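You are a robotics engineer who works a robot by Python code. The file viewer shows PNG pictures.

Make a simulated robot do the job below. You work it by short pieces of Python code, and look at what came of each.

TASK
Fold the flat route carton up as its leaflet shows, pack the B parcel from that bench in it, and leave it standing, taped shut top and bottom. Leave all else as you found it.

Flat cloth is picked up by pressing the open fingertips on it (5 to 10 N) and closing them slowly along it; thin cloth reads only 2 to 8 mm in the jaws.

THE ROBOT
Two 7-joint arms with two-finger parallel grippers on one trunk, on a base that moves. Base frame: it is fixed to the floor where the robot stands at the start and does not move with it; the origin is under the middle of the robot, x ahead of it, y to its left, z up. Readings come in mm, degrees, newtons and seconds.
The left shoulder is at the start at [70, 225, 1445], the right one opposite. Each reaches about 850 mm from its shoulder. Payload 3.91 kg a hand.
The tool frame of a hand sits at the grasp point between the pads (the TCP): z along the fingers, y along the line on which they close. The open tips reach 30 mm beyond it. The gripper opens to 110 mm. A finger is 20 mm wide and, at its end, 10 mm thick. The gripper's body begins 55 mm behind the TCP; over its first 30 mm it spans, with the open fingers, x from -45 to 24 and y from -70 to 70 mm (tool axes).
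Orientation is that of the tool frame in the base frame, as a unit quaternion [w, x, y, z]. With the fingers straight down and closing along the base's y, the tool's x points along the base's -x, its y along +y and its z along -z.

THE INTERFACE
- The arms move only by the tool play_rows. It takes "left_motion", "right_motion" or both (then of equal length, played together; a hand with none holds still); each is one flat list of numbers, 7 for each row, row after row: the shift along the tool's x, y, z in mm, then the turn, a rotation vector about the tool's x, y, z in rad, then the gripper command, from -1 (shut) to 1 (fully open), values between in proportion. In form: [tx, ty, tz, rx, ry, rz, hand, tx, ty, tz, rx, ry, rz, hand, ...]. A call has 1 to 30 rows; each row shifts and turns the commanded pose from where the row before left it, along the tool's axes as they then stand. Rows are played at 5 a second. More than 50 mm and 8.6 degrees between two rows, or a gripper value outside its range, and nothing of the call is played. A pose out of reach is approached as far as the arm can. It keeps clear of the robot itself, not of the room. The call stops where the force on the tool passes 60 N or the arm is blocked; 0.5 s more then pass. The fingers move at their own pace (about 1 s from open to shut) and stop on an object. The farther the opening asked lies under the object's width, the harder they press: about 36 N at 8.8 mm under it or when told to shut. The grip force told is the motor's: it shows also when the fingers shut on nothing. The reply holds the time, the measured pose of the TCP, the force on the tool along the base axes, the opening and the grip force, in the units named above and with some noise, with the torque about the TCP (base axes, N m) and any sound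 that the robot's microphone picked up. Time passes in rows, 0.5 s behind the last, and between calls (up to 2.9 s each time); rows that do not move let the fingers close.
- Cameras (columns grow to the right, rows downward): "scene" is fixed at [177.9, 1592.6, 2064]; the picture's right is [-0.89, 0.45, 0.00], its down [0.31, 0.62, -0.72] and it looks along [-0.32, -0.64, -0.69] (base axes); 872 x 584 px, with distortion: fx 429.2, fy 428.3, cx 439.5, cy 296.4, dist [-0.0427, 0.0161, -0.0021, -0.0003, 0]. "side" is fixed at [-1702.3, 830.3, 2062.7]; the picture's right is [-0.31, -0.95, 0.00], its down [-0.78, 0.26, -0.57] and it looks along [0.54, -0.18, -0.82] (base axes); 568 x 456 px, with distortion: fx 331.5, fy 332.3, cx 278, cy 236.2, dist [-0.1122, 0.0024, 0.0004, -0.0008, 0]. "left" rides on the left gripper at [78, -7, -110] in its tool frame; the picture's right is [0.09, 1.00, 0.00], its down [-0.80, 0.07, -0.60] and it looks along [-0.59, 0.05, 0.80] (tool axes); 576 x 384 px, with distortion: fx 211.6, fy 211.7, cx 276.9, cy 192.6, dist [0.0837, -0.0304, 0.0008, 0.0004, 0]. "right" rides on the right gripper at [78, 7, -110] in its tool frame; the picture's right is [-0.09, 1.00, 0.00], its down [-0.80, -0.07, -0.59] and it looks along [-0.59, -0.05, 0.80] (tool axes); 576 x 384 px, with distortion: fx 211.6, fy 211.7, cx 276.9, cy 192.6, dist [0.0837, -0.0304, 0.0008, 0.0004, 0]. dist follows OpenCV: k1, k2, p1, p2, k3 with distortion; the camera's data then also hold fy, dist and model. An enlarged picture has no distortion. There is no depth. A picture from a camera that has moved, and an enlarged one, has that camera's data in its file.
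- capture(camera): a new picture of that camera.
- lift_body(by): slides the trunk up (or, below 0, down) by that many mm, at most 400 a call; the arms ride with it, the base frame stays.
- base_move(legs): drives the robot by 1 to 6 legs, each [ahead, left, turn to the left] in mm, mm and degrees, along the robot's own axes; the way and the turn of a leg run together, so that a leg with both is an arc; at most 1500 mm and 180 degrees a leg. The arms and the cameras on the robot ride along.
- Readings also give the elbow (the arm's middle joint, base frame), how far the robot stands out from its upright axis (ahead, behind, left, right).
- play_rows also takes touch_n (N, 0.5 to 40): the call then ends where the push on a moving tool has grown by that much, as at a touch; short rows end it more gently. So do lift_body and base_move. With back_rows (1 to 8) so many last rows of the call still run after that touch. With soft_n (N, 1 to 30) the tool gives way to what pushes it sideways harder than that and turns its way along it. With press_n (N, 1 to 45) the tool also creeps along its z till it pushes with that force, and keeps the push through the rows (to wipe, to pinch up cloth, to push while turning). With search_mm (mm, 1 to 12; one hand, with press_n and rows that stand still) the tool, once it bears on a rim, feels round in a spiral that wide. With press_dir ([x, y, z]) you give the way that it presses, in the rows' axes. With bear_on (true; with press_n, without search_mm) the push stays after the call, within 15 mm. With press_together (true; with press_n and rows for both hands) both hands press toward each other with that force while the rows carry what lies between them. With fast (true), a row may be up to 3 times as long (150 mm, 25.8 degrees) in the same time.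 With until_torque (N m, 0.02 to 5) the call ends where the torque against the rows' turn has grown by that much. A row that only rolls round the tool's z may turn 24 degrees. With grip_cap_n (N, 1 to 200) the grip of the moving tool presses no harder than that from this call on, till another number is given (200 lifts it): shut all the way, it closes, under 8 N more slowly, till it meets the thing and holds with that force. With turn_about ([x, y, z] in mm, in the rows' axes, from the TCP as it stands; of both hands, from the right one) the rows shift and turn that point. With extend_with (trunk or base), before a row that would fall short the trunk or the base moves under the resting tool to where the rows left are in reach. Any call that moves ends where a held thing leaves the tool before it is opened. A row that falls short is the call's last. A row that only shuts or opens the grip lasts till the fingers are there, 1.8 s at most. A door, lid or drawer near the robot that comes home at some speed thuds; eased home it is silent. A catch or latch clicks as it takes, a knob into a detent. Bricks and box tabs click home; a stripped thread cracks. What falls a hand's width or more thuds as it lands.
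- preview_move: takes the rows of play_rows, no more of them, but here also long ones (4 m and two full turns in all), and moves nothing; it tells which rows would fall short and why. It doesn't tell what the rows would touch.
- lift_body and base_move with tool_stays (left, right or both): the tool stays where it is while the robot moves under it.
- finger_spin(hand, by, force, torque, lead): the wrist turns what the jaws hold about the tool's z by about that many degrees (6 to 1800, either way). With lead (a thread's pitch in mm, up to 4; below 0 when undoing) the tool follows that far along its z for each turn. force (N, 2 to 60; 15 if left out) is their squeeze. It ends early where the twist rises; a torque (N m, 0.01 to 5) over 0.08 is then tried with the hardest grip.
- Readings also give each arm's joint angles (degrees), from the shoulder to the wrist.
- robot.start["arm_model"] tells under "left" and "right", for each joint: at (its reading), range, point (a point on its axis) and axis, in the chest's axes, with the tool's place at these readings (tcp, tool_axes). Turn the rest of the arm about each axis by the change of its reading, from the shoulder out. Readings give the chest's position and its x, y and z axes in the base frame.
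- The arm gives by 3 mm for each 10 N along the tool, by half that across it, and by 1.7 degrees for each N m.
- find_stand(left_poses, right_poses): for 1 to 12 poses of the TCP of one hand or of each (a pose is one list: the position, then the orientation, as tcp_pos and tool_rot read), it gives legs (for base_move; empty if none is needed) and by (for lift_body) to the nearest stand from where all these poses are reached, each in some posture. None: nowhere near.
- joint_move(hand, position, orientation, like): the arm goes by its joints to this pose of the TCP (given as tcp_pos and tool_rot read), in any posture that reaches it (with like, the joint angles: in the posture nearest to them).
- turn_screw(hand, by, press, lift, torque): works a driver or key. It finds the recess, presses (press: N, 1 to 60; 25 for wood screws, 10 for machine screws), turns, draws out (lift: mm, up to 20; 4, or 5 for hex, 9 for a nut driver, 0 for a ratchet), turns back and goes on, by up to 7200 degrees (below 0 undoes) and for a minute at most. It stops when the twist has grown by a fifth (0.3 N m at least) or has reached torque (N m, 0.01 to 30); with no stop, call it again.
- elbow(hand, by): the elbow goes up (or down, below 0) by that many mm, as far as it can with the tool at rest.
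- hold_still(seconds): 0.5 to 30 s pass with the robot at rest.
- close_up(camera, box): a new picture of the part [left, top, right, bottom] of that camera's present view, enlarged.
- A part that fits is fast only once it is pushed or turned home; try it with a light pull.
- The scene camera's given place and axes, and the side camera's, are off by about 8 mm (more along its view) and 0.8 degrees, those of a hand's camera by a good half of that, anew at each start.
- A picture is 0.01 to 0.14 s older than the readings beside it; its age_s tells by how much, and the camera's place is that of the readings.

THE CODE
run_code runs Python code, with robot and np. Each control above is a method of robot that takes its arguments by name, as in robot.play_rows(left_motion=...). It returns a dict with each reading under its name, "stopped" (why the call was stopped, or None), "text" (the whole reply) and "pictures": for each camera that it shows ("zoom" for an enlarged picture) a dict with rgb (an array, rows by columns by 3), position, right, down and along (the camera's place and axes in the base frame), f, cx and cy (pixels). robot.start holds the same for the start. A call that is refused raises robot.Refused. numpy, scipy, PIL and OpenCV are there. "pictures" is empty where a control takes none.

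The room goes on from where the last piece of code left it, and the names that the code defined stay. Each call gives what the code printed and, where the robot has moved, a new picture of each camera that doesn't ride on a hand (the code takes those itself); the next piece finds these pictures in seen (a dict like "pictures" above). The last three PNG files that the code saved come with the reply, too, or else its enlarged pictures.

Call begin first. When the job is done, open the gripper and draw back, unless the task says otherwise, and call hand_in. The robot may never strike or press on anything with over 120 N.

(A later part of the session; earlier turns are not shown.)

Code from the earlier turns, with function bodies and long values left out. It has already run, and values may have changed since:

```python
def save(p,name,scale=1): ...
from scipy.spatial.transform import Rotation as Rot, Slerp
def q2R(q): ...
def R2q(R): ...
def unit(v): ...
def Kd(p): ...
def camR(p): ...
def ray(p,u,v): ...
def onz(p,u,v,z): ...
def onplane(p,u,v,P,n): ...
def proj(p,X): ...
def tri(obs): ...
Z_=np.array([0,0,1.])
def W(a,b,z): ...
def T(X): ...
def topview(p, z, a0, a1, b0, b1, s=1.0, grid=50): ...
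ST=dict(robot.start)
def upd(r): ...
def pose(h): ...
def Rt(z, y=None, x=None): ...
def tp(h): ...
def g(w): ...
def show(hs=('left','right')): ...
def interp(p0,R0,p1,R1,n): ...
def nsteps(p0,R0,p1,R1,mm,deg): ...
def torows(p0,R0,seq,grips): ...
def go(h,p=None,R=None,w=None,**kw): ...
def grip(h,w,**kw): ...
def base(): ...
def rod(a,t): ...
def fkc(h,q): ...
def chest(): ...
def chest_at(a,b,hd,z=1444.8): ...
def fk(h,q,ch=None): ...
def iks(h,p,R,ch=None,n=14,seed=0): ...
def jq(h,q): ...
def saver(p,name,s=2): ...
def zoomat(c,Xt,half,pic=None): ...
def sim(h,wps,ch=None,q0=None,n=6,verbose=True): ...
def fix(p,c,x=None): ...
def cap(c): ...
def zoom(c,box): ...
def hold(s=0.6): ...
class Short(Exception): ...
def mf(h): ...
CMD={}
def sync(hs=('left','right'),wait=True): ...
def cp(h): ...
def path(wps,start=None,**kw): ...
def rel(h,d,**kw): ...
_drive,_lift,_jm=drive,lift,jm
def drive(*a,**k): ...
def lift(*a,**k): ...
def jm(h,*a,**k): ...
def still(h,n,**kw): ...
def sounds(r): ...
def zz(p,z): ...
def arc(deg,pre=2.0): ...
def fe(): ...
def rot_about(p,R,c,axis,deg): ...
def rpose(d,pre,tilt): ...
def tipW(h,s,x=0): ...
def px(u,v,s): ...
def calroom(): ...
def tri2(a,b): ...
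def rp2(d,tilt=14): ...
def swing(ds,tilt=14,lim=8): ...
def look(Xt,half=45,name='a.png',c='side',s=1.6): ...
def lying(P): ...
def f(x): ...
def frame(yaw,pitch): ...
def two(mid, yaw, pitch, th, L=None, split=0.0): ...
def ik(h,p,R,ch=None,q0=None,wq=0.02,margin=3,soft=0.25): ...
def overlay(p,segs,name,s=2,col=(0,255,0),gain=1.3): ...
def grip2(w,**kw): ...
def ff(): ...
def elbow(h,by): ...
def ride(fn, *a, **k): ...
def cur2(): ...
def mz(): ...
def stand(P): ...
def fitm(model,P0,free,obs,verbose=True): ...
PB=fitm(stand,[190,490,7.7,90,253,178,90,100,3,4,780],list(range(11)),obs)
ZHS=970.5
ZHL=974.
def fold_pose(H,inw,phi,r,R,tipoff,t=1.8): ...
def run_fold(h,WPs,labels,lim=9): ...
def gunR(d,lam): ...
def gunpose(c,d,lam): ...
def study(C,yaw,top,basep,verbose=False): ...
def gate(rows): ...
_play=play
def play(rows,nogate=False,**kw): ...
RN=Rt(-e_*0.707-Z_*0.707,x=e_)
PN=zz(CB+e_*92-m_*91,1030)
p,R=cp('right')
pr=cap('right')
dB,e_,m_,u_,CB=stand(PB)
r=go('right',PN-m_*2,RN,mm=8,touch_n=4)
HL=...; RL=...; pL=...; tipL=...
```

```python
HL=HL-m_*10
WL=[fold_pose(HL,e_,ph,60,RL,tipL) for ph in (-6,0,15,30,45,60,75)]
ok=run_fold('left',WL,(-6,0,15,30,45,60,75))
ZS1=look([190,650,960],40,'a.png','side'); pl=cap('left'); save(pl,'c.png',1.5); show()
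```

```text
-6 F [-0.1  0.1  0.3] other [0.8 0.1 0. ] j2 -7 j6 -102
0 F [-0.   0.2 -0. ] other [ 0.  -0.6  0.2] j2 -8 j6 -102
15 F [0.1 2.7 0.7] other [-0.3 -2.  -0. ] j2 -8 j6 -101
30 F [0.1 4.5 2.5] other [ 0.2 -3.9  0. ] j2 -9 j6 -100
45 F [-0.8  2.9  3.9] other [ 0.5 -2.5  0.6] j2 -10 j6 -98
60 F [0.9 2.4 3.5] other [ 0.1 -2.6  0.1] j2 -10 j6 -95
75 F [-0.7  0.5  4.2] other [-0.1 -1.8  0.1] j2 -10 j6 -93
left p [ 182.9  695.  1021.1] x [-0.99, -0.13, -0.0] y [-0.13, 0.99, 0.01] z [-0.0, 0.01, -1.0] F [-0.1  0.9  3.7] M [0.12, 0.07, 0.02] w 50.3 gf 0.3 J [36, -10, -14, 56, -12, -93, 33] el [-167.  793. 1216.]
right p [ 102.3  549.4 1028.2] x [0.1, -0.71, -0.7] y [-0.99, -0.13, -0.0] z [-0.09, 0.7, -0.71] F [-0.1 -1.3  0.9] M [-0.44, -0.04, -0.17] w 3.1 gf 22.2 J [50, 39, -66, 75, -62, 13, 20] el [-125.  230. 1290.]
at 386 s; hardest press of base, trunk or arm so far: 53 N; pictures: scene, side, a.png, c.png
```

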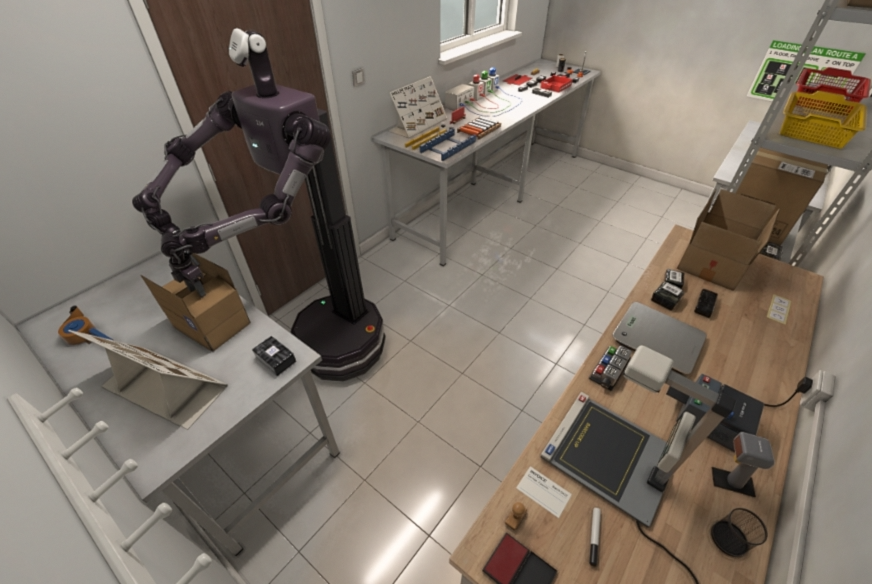

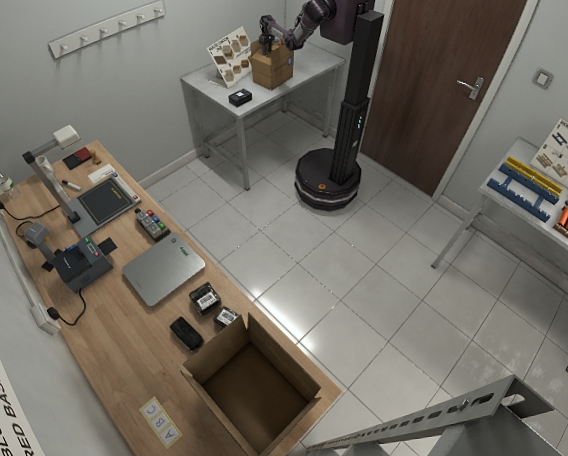

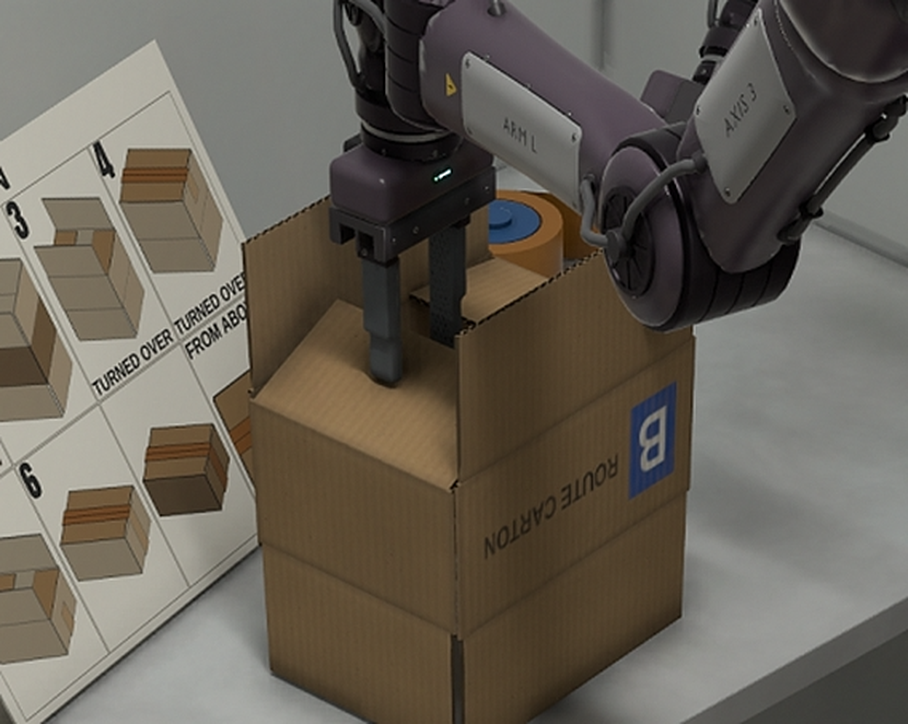

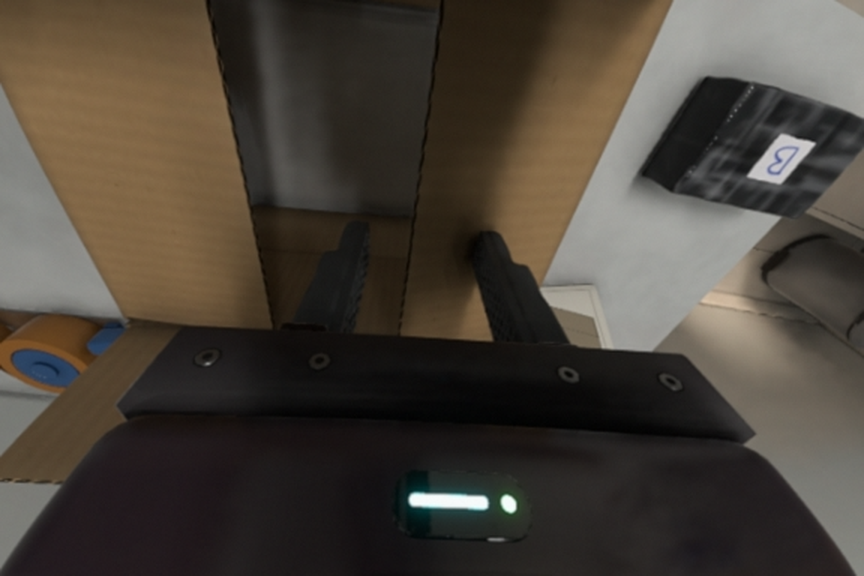

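```python
ok=run_fold('left',[fold_pose(HL,e_,ph,60,RL,tipL) for ph in (90,100,110,118)],(90,100,110,118))
for i in range(3): hold(4); print(mf('left'))
run_fold('left',[fold_pose(HL,e_,ph,60,RL,tipL) for ph in (105,97,90,83,70)],(105,97,90,83,70))
ZS1=look([190,650,960],40,'a.png','side'); ZC1=look([190,650,960],75,'b.png','scene',1.2); show()
```

```text
90 F [ 0.5 -0.7  4. ] other [-0.3 -0.8 -0.3] j2 -10 j6 -90
100 F [-0.1 -2.   4.2] other [0.2 0.6 0.2] j2 -10 j6 -88
110 F [-0.1 -1.   4.4] other [-0.2  0.9 -0.1] j2 -10 j6 -86
118 F [-1.6 -1.3  4.4] other [0.6 0.6 0.4] j2 -10 j6 -85
[-1.  -1.4  3.9]
[-0.6 -1.2  3.1]
[-0.7 -1.1  3.1]
105 F [ 0.1 -0.3  0.7] other [-0.1  0.3 -0.1] j2 -10 j6 -87
97 F [ 0.  -0.2  0.2] other [ 0.2 -0.1 -0. ] j2 -10 j6 -89
90 F [-0.2  0.2  0. ] other [-0.5 -0.4  0.1] j2 -10 j6 -90
83 F [-0.  -0.3  0.2] other [-0.1  0.1  0. ] j2 -10 j6 -91
70 F [-0.3 -0.4  0.1] other [-0.3 -0.1  0. ] j2 -10 j6 -94
left p [ 182.4  697.5 1024.8] x [-0.99, -0.14, 0.0] y [-0.14, 0.99, 0.01] z [-0.0, 0.01, -1.0] F [-0.   0.2  1.1] M [-0.02, -0.01, -0.02] w 50.6 gf 0.0 J [35, -10, -13, 57, -12, -94, 33] el [-171.  793. 1214.]
right p [ 101.7  550.7 1029.1] x [0.1, -0.7, -0.71] y [-0.99, -0.14, -0.0] z [-0.1, 0.7, -0.71] F [ 0.4 -0.4 -0.8] M [-0.17, -0.04, -0.04] w 2.9 gf 21.8 J [50, 39, -66, 74, -62, 14, 20] el [-126.  229. 1293.]
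at 410 s; hardest press of base, trunk or arm so far: 53 N; pictures: scene, side, a.png, b.png
```

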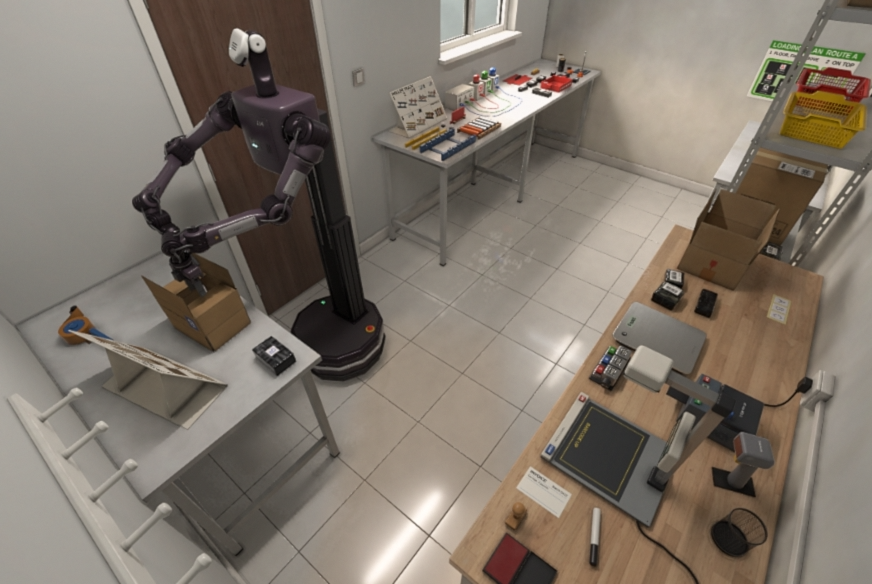

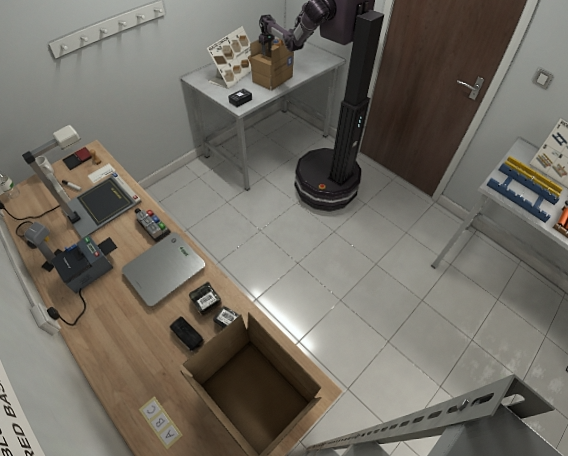

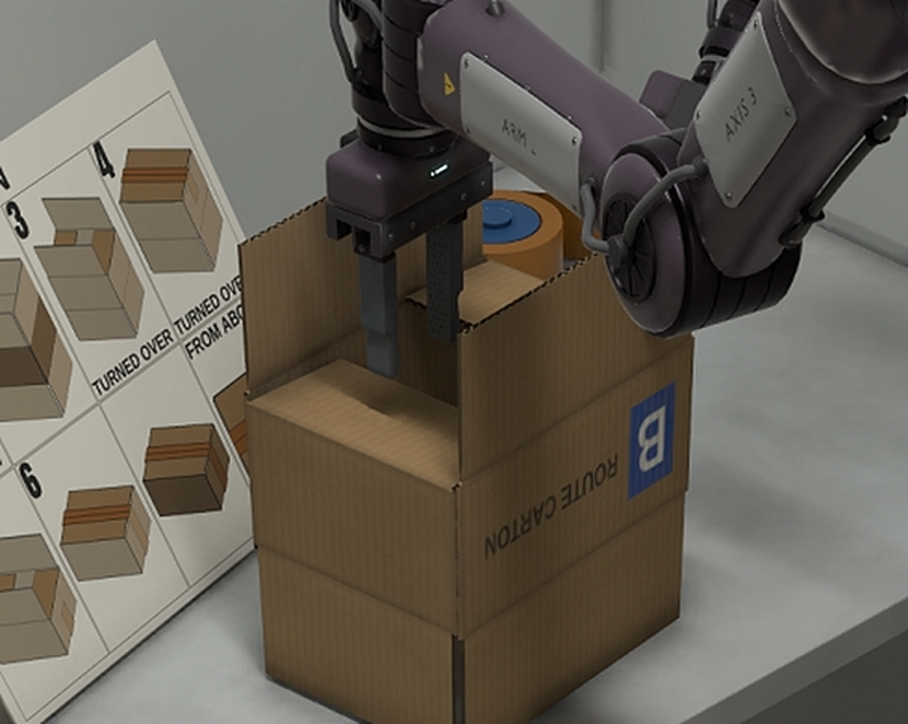

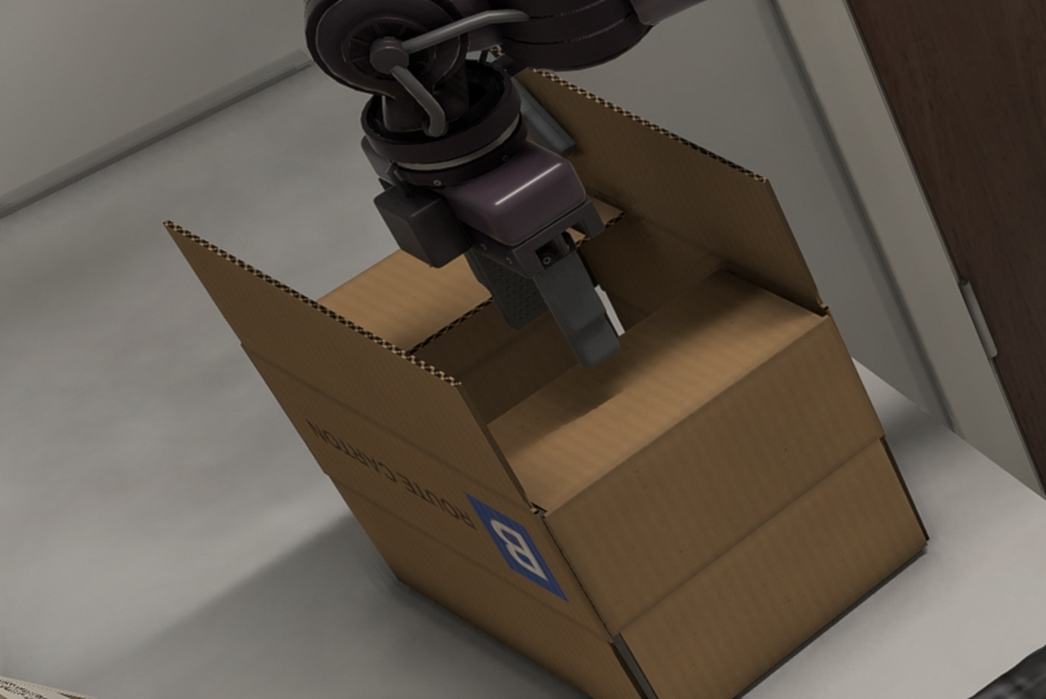

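```python
def box(P):
    # a,b,yaw,th,L,S,F,H,dh,sl,z0, upper flap angles aL,aR,aN,aF
    d,e,m,u,C=stand(P[:11]); F=P[6]
    for w,ks,inw,ang in (('L','nf',np.cross(u,Z_),P[11]),('R','nf',-np.cross(u,Z_),P[12]),('N','lr',m,P[13]),('F','lr',-m,P[14])):
        a=np.radians(ang)
        for k in ks: d[w+k+'3']=d[w+k+'2']+F*(inw*np.sin(a)+Z_*np.cos(a))
    return d,e,m,u,C
obs=[(ZS1,1.6,dict(Fl3=(239,244),Nl3=(459,333),Nl2=(457,484),Fl2=(247,393),Lf2=(250,402),Ln2=(454,488),Lf3=(343,360),Rf3=(406,297),Rf2=(483,260),Nr0=(679,617),Lf0=(267,678),Nr1=(686,490),Ln1=(453,635),Nr2=(693,338))),
     (ZC1,1.2,dict(Fr3=(165,223),Fl3=(459,383),Fr2=(243,346),Lf2=(545,514),Ln2=(829,316),Nl3=(767,180),Ln0=(925,543),Fr0=(399,578),Fr1=(325,474),Ln3=(728,268),Rn3=(624,211),Nr3=(482,47)))]
PB2=fitm(box,list(PB)+[98,84,0,0],[0,1,2,3,4,5,6,7,9,10,11,12,13,14],obs)
```

```text
[180.1, 647.9, 8.1, 88.7, 252.4, 185.0, 90.7, 101.8, 3.4, 4.2, 779.1, 94.4, 85.3, 0.6, 0.1] res [ 0.7  0.2 -0.   1.5  3.9 -0.3  1.7 -1.7  0.1 -1.1 -0.6  0.9 -1.2 -0.3 -1.3 -1.3  5.7 -1.3  0.8 -0.2  0.5 -5.4 -0.7  0.1  1.9 -1.2 -1.4 -0.2 -0.4 -1.3  0.2
  2.6  1.3  0.   1.5  0.8 -0.7  1.4  1.4  2.   3.4  1.1 -1.2  1.9  2.5  0.6 -1.2  1.   2.5  0.7 -2.9 -4.9]
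at 410 s; hardest press of base, trunk or arm so far: 53 N; pictures: none, as the robot has not moved
```

```python
PB=np.array(PB2[:11]); PB[3]=90; PB[:2]=[180.5,649.5]; dB,e_,m_,u_,CB=stand(PB)
rel('left',-e_*120+Z_*10,mm=20)
cR=cp('right'); _drive(-360,625,4,tool_stays='right'); sync('left'); CMD['right']=tp('right'); print(cR[0],tp('right')[0],ff())
RF=Rt(e_*0.42-Z_*0.907,x=-e_); print(RF[:,1]@m_)
HF=zz(CB+m_*92+e_*0,ZHL); tipF=[8,25,30]
WF=[fold_pose(HF,-m_,ph,64,RF,tipF) for ph in (-12,0,15,30,45,60,75,85,90)]
pre=(WF[0][0]-RF[:,2]*50,RF)
sim('left',[(cp('left')[0]+[30,0,60],RF),pre]+WF); show()
```

```text
base [-360.   623.5    4.1]
[ 101.2  547.9 1030. ] [  99.7  548.6 1028.5] L [ 0.2 -0.1 -0.1] R [ 0.3 -0.4 -0.1] sum [ 0.6 -0.5 -0.2]
1.0000000000000002
left [ 250.7  828.8 1094.8] q [50, -10, 45, 48, -76, -105, -34] err 0.4 el [ -63.  828. 1263.] wr [ 240.  908. 1267.]
left [ 258.   687.1 1112.2] q [52, -12, 18, 41, -81, -86, -7] err 0.5 el [ -56.  810. 1275.] wr [ 247.  766. 1284.]
left [ 261.   666.3 1066.8] q [59, 0, -27, 30, -76, -42, 5] err 0.4 el [ -36.  856. 1304.] wr [ 250.  745. 1239.]
left [ 247.9  664.5 1068.6] q [65, 8, -61, 42, -74, -13, 25] err 0.1 el [ -28.  891. 1327.] wr [ 237.  743. 1241.]
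left [ 231.4  662.1 1066.9] q [65, 12, -67, 51, -72, -9, 32] err 0.0 el [ -33.  912. 1325.] wr [ 220.  741. 1239.]
left [ 215.9  659.9 1060.9] q [63, 14, -66, 57, -72, -11, 35] err 0.0 el [ -40.  924. 1315.] wr [ 205.  739. 1233.]
left [ 202.5  658.  1051.1] q [61, 16, -66, 61, -71, -12, 36] err 0.0 el [ -47.  931. 1306.] wr [ 191.  737. 1224.]
left [ 192.1  656.5 1038.1] q [59, 17, -67, 63, -69, -13, 36] err 0.0 el [ -53.  935. 1298.] wr [ 181.  736. 1211.]
left [ 185.3  655.6 1022.9] q [57, 17, -67, 63, -67, -13, 35] err 0.0 el [ -58.  936. 1290.] wr [ 174.  735. 1195.]
left [ 183.1  655.3 1012. ] q [56, 17, -68, 62, -66, -13, 34] err 0.0 el [ -60.  935. 1286.] wr [ 172.  734. 1184.]
left [ 182.7  655.2 1006.4] q [56, 17, -68, 61, -65, -13, 34] err 0.0 el [ -61.  934. 1285.] wr [ 172.  734. 1179.]
left p [ 220.7  828.8 1034.8] x [-0.99, -0.13, -0.0] y [-0.13, 0.99, 0.0] z [0.0, 0.0, -1.0] F [0.6 0.5 0. ] M [0.01, 0.02, 0.01] w 50.6 gf 0.0 J [29, -3, -1, 70, -17, -99, 24] el [-140.  844. 1193.]
right p [  99.7  548.6 1028.5] x [0.1, -0.7, -0.71] y [-0.99, -0.14, -0.0] z [-0.1, 0.7, -0.71] F [ 0.2  0.  -0.1] M [-0.12, -0.05, -0.02] w 2.9 gf 22.1 J [42, 47, -63, 90, -59, 11, 23] el [-110.  205. 1292.]
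at 415 s; hardest press of base, trunk or arm so far: 53 N; pictures: scene, side
```

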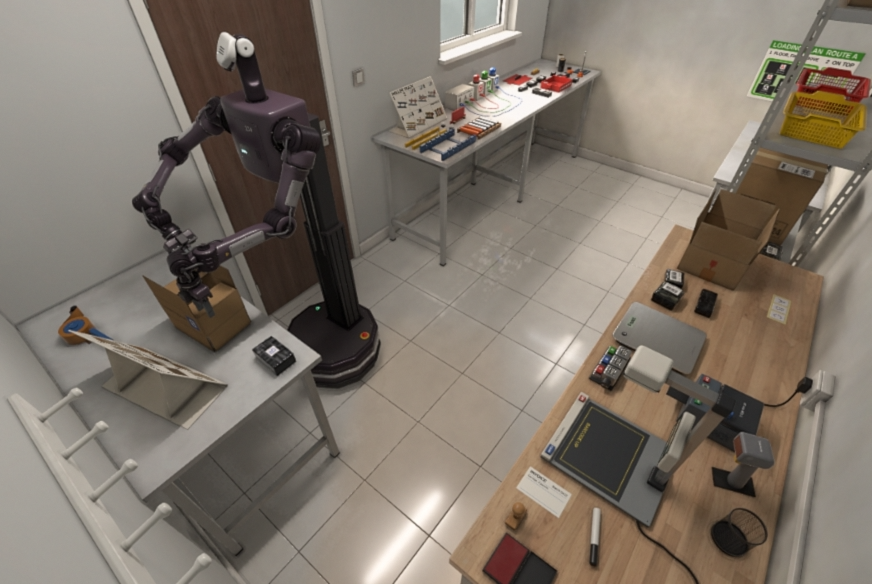

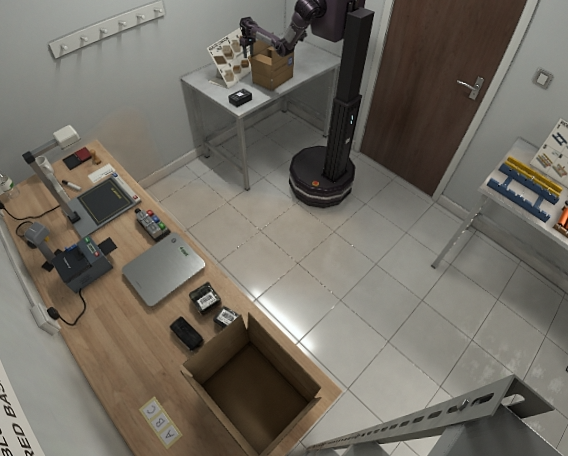

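```python
go('left',[200,930,1045],Rt([0.2,0,-1],y=[0,1,0]))
pa=WF[0][0]-e_*250
q,e=ik('left',pa,RF,q0=[60,35,-65,65,-72,-13,25]); print(pa,q,e)
assert e<1
jq('left',q); show('left')
sim('left',[WF[0]]); pl=cap('left')
overlay(pl,[(dB['Nl3'],dB['Nr3']),(dB['Nl3'],dB['Nl2']),(dB['Fl3'],dB['Fl2']),(dB['Fr3'],dB['Fl3']),(dB['Ln2'],dB['Lf2'])],'a.png',1.5)
```

```text
[ 225.9  913.8 1066.8] [ 72.4  36.4 -81.6  49.1 -72.4  14.8  15.4] 0.015483196124886925
left p [ 225.8  914.2 1066.5] x [-0.13, 0.9, -0.42] y [0.99, 0.14, -0.0] z [0.06, -0.42, -0.91] F [0.4 0.5 0. ] M [0.01, -0.0, 0.01] w 50.6 gf 0.1 J [72, 38, -80, 51, -73, 14, 16] el [ -76. 1033. 1370.]
left [ 261.   666.3 1066.8] q [73, 7, -81, 39, -67, 6, 33] err 0.0 el [ -14.  887. 1358.] wr [ 250.  745. 1239.]
at 421 s; hardest press of base, trunk or arm so far: 53 N; pictures: scene, side, a.png
```

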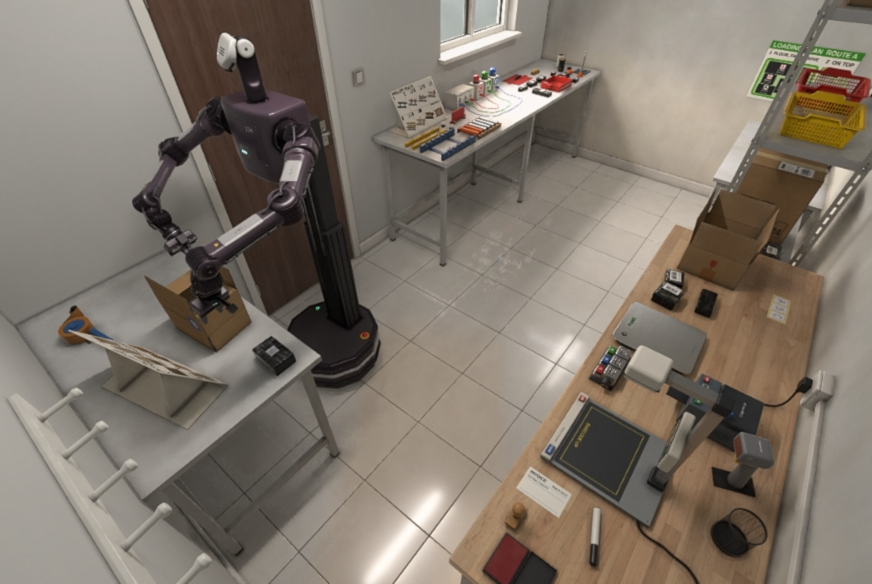

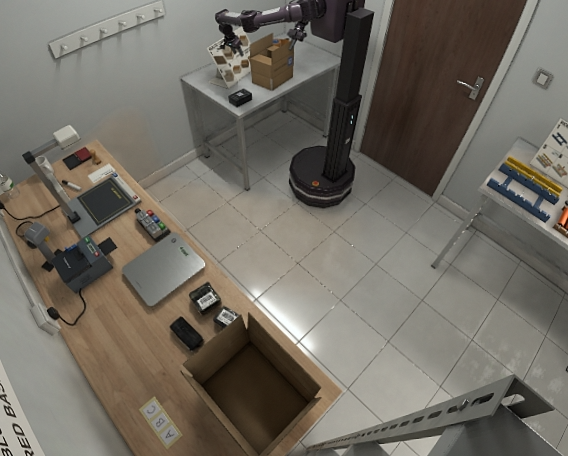

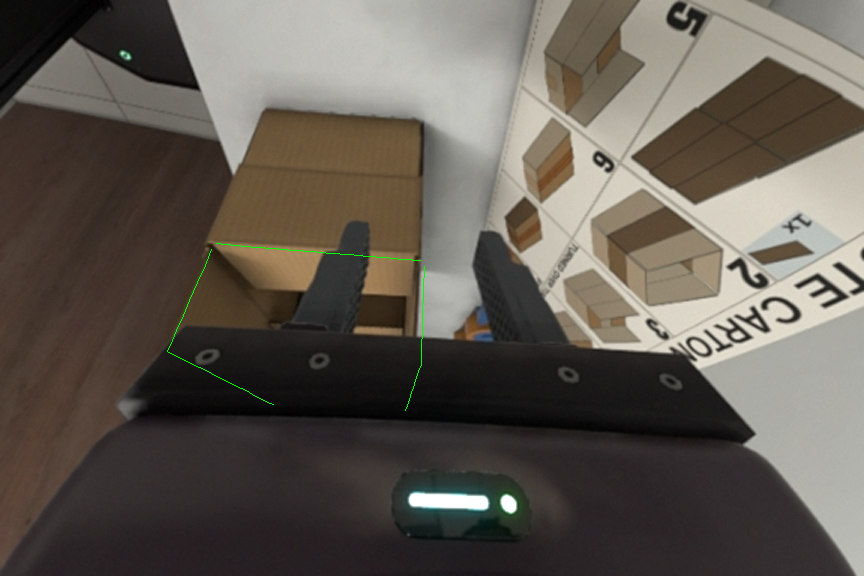

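```python
grip('right',0,grip_cap_n=200)
go('left',WF[0][0]+m_*4,RF,mm=20)
ok=run_fold('left',WF[1:8],(0,15,30,45,60,75,85),lim=13)
ZS1=look([190,650,960],40,'a.png','side'); ZC1=look([190,650,960],75,'b.png','scene',1.2); show()
```

```text
0 F [ 0.1 -0.3  0.3] other [ 0.5 -0.1  0. ] j2 11 j6 1
15 F [3.1 0.5 0.9] other [-3.4 -0.1  0.6] j2 14 j6 -2
30 F [4.9 0.9 4.1] other [-4.1 -0.7  1. ] j2 17 j6 -4
45 F [4.  0.2 6.1] other [-4.6 -0.5  0.6] j2 18 j6 -6
60 F [2.8 0.  5.7] other [-3.8 -0.6  0.7] j2 19 j6 -6
75 F [0.6 0.2 6.2] other [-1.1 -0.7 -0.1] j2 19 j6 -6
85 F [1.5 0.7 5.1] other [-1.4 -0.4  0.1] j2 19 j6 -7
left p [ 182.7  654.7 1014.5] x [-0.13, 0.9, -0.42] y [0.99, 0.14, 0.01] z [0.07, -0.42, -0.91] F [0.4 0.6 4.2] M [0.01, -0.14, 0.0] w 50.7 gf 0.8 J [62, 19, -79, 66, -61, -7, 41] el [ -52.  950. 1310.]
right p [  98.5  547.5 1028.1] x [0.1, -0.7, -0.7] y [-0.99, -0.14, 0.0] z [-0.1, 0.7, -0.71] F [-1.  -1.   0.1] M [-0.21, 0.05, 0.24] w 2.6 gf 36.1 J [42, 47, -63, 89, -59, 11, 23] el [-109.  204. 1288.]
at 436 s; hardest press of base, trunk or arm so far: 53 N; pictures: scene, side, a.png, b.png
```

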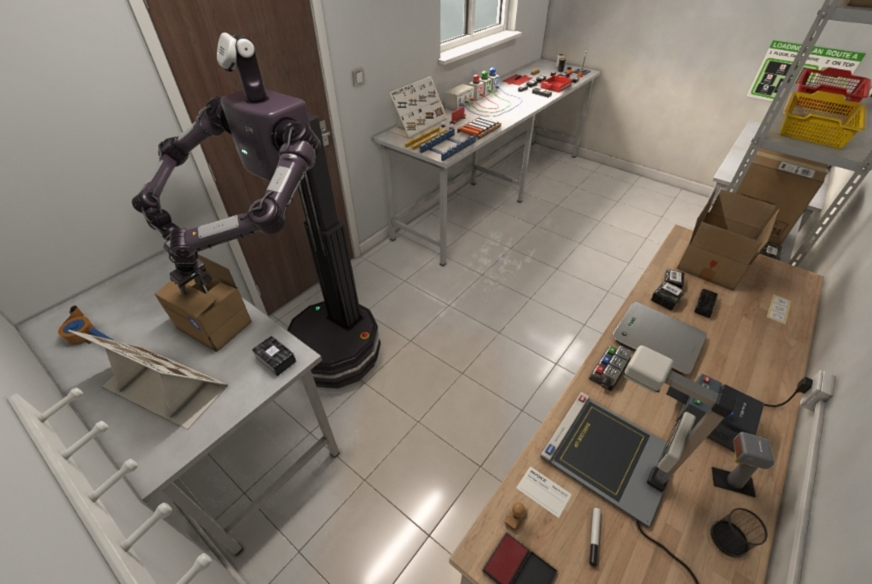

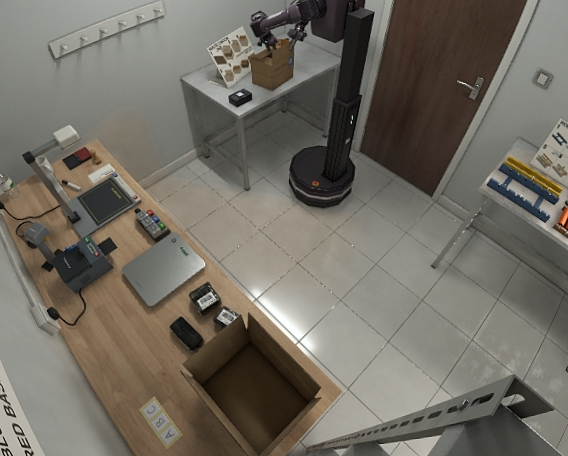

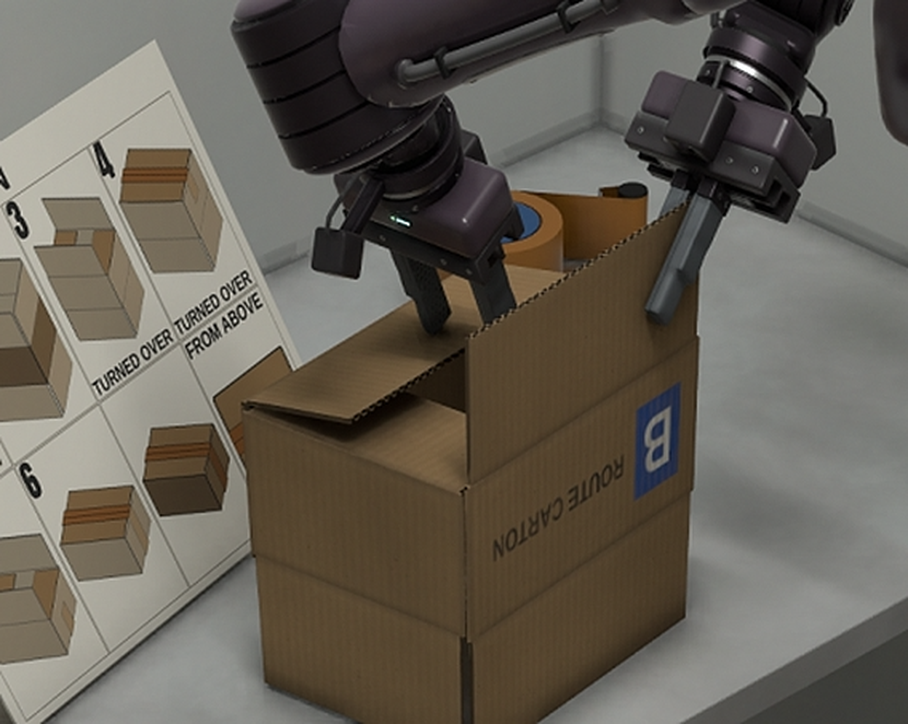

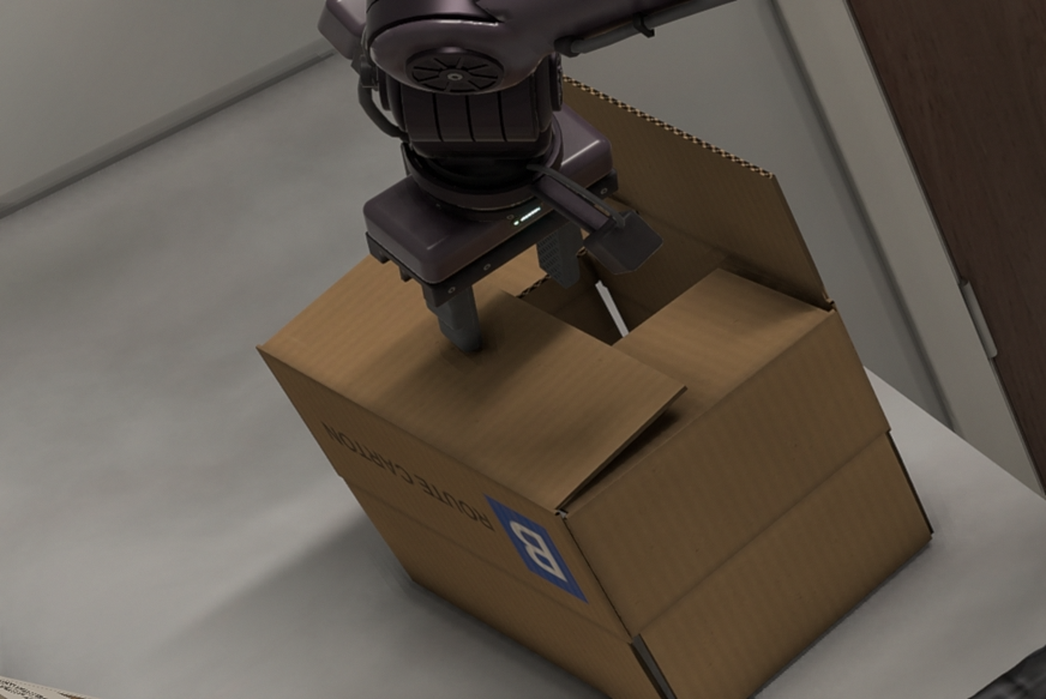

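```python
for k in range(7):
    rel('left',[0,0,-3],mm=1.5); hold(.5); p,R=tp('left'); print(k,'tip z %.1f'%(p+R@[10,25,30])[2],mf('left'),mf('right'))
    if mf('left')[2]>13: break
ZS1=look([190,650,960],40,'a.png','side');
```

```text
0 tip z 981.4 [0.9 1.6 5.2] [-1.6 -0.5  0.1]
1 tip z 978.3 [-0.   1.1  4.7] [-1.4 -0.3 -0.1]
2 tip z 974.1 [-1.1  0.9  4.5] [ 0.   0.1 -0.1]
3 tip z 973.1 [-1.5  1.9  9.2] [ 1.2 -0.  -0.1]
4 tip z 972.8 [-2.3  3.  15.7] [ 1.6 -0.9  0.3]
at 442 s; hardest press of base, trunk or arm so far: 53 N; pictures: scene, side, a.png
```

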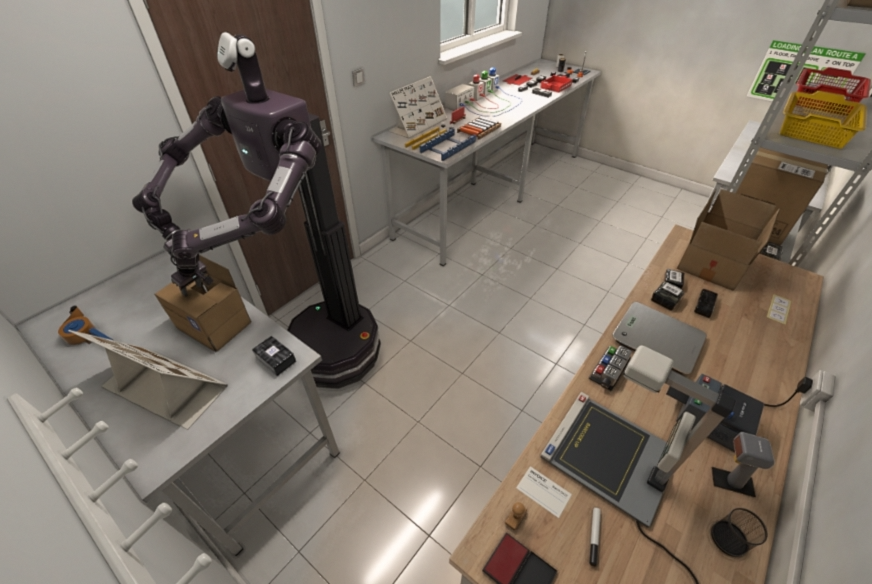

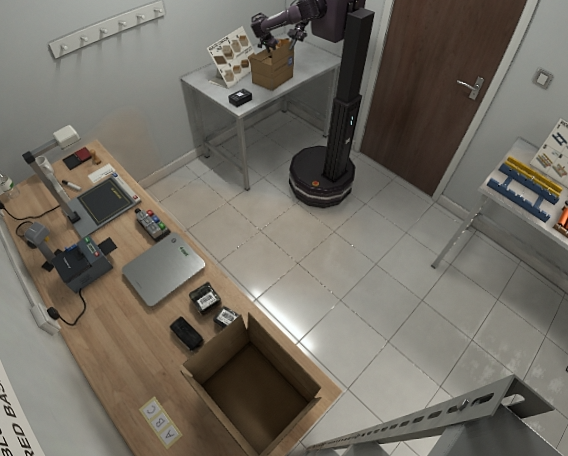

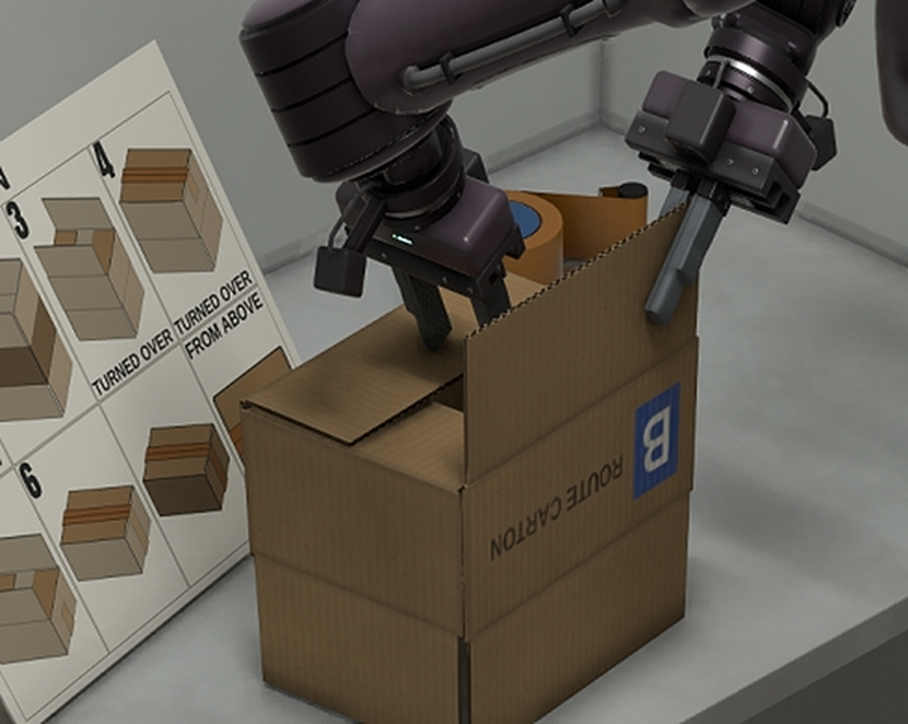

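```python
ZTOP=973.5
hold(25); p0,R0=cp('left')
for k in (6,10,14,20,26,32,45):
    go('left',p0+Z_*k,R0,mm=4); hold(.5); p,R=tp('left'); print('tip z %.1f'%(p+R@[10,25,30])[2],mf('left'))
ZS1=look([190,650,960],40,'a.png','side');
grip('left',0)
def tip_at(c,R,off): return np.array(c,float)-R@np.array(off,float)
cF=zz(CB+m_*44-e_*5,ZTOP)
path([{'left':(tip_at(cF+Z_*35+m_*0,RF,[10,0,30]),RF)},{'left':(tip_at(cF+Z_*4,RF,[10,0,30]),RF)}],mm=5); hold(.5); print(mf('left'))
for k in range(5):
    rel('left',[0,0,-2.5],mm=1.5); hold(.5); p,R=tp('left'); print(k,'tip z %.1f'%(p+R@[10,0,30])[2],mf('left'),mf('right'))
    if mf('left')[2]>14: break
```

```text
tip z 973.2 [0.5 0.5 4.3]
tip z 976.3 [ 0.1 -1.1  2.4]
tip z 980.2 [ 0.6 -0.2  1.6]
tip z 986.6 [ 0.4 -0.2  1.2]
tip z 990.0 [0.  0.4 0.5]
tip z 996.8 [ 0.1 -0.1 -0.2]
tip z 1010.0 [0.  0.1 0.2]
[-1.5  0.6  3.3]
0 tip z 975.7 [-1.8 -0.3  3.8] [1.2 0.5 0.2]
1 tip z 973.4 [0.2 0.7 4.3] [ 0.5  0.6 -0.1]
2 tip z 973.9 [-2.6  0.6  9.3] [ 1.9  0.2 -0.4]
3 tip z 973.8 [-2.7  1.9 15.6] [ 2.2 -0.   0. ]
at 486 s; hardest press of base, trunk or arm so far: 53 N; pictures: scene, side, a.png
```

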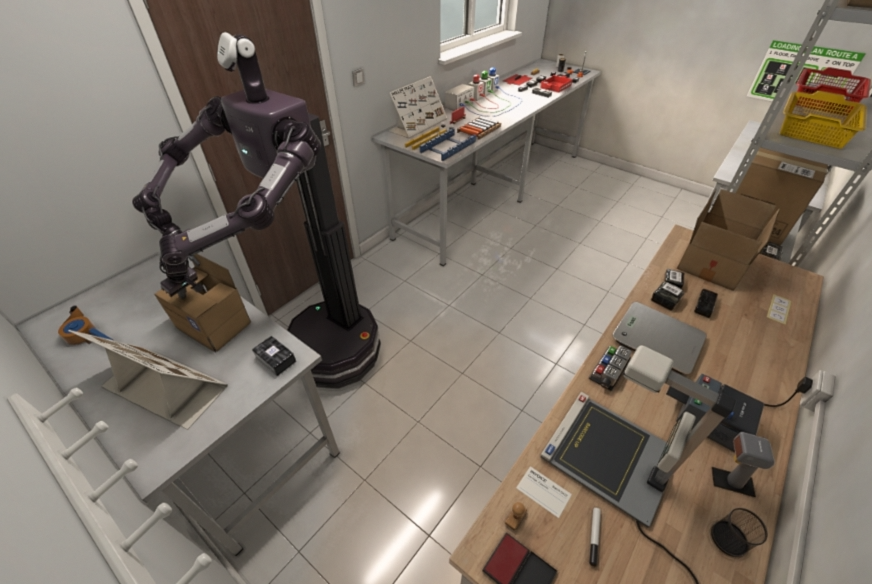

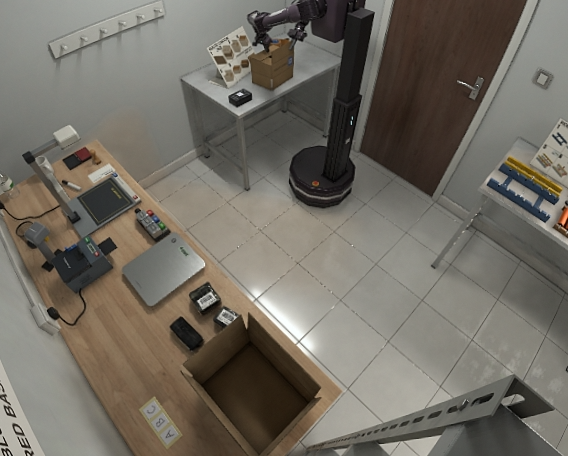

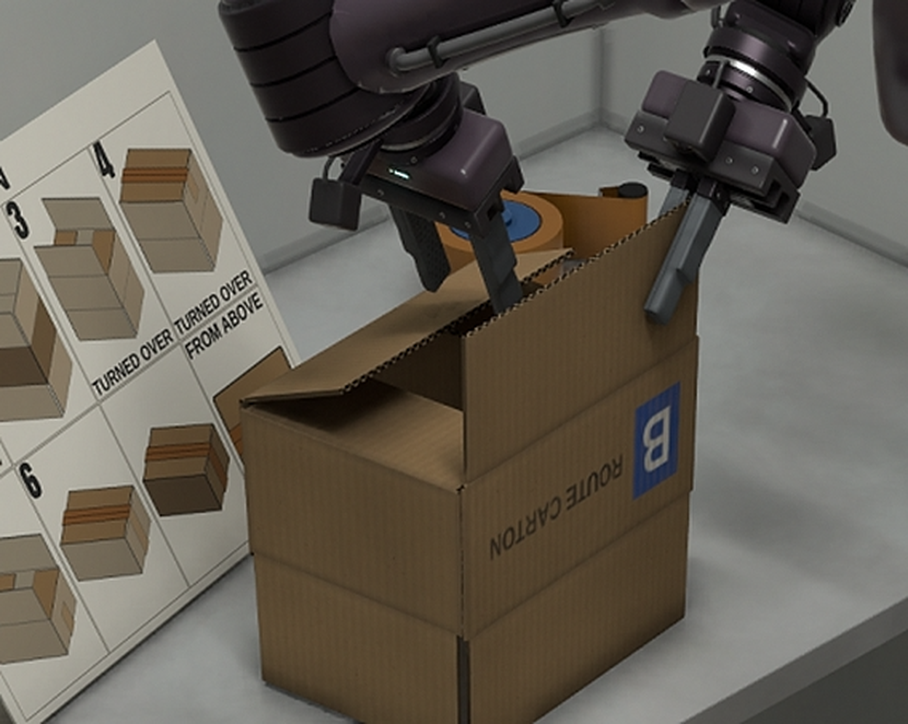

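```python
grip('right',50)
HNr=zz(CB-m_*93+e_*70,ZTOP-1.5); tipN=[8,25,30]
WN=[fold_pose(HNr,m_,ph,62,RN,tipN) for ph in (-8,0,15,30,45,60,75,86)]
ok=run_fold('right',WN,(-8,0,15,30,45,60,75,86),lim=13)
ZS1=look([190,650,960],40,'a.png','side'); ZC1=look([190,650,960],75,'b.png','scene',1.2); show()
```

```text
-8 F [-0.1  0.   0. ] other [-0.6  0.6 14.6] j2 47 j6 12
0 F [-0.8  0.3 -0.5] other [ 0.1  0.6 13.8] j2 46 j6 12
15 F [-4.  -1.9  2.2] other [ 3.4  1.3 13.1] j2 43 j6 13
30 F [-4.9 -2.7  5.6] other [ 4.1  1.4 13. ] j2 40 j6 14
45 F [-4.3 -3.5  4.9] other [ 3.8  1.7 13.1] j2 38 j6 15
60 F [-2.9 -1.6  5. ] other [ 3.4  0.6 13.1] j2 35 j6 16
75 F [-1.5  0.   4.8] other [ 1.7  1.  13.5] j2 33 j6 17
86 F [-0.7 -0.1  5.2] other [ 1.1  0.6 13.7] j2 31 j6 18
left p [ 224.8  661.8 1004.6] x [-0.12, 0.9, -0.42] y [0.99, 0.14, 0.01] z [0.07, -0.42, -0.91] F [ 0.5  0.5 13.5] M [-0.08, -0.05, 0.01] w 0.0 gf 23.5 J [64, 12, -80, 49, -61, -1, 33] el [ -38.  910. 1316.]
right p [ 184.9  564.3 1006.3] x [0.1, -0.69, -0.71] y [-0.99, -0.14, 0.0] z [-0.1, 0.71, -0.7] F [-0.5 -0.3  4.6] M [0.0, 0.17, 0.0] w 50.1 gf 0.0 J [54, 31, -68, 58, -63, 18, 13] el [ -50.  279. 1290.]
at 500 s; hardest press of base, trunk or arm so far: 53 N; pictures: scene, side, a.png, b.png
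```

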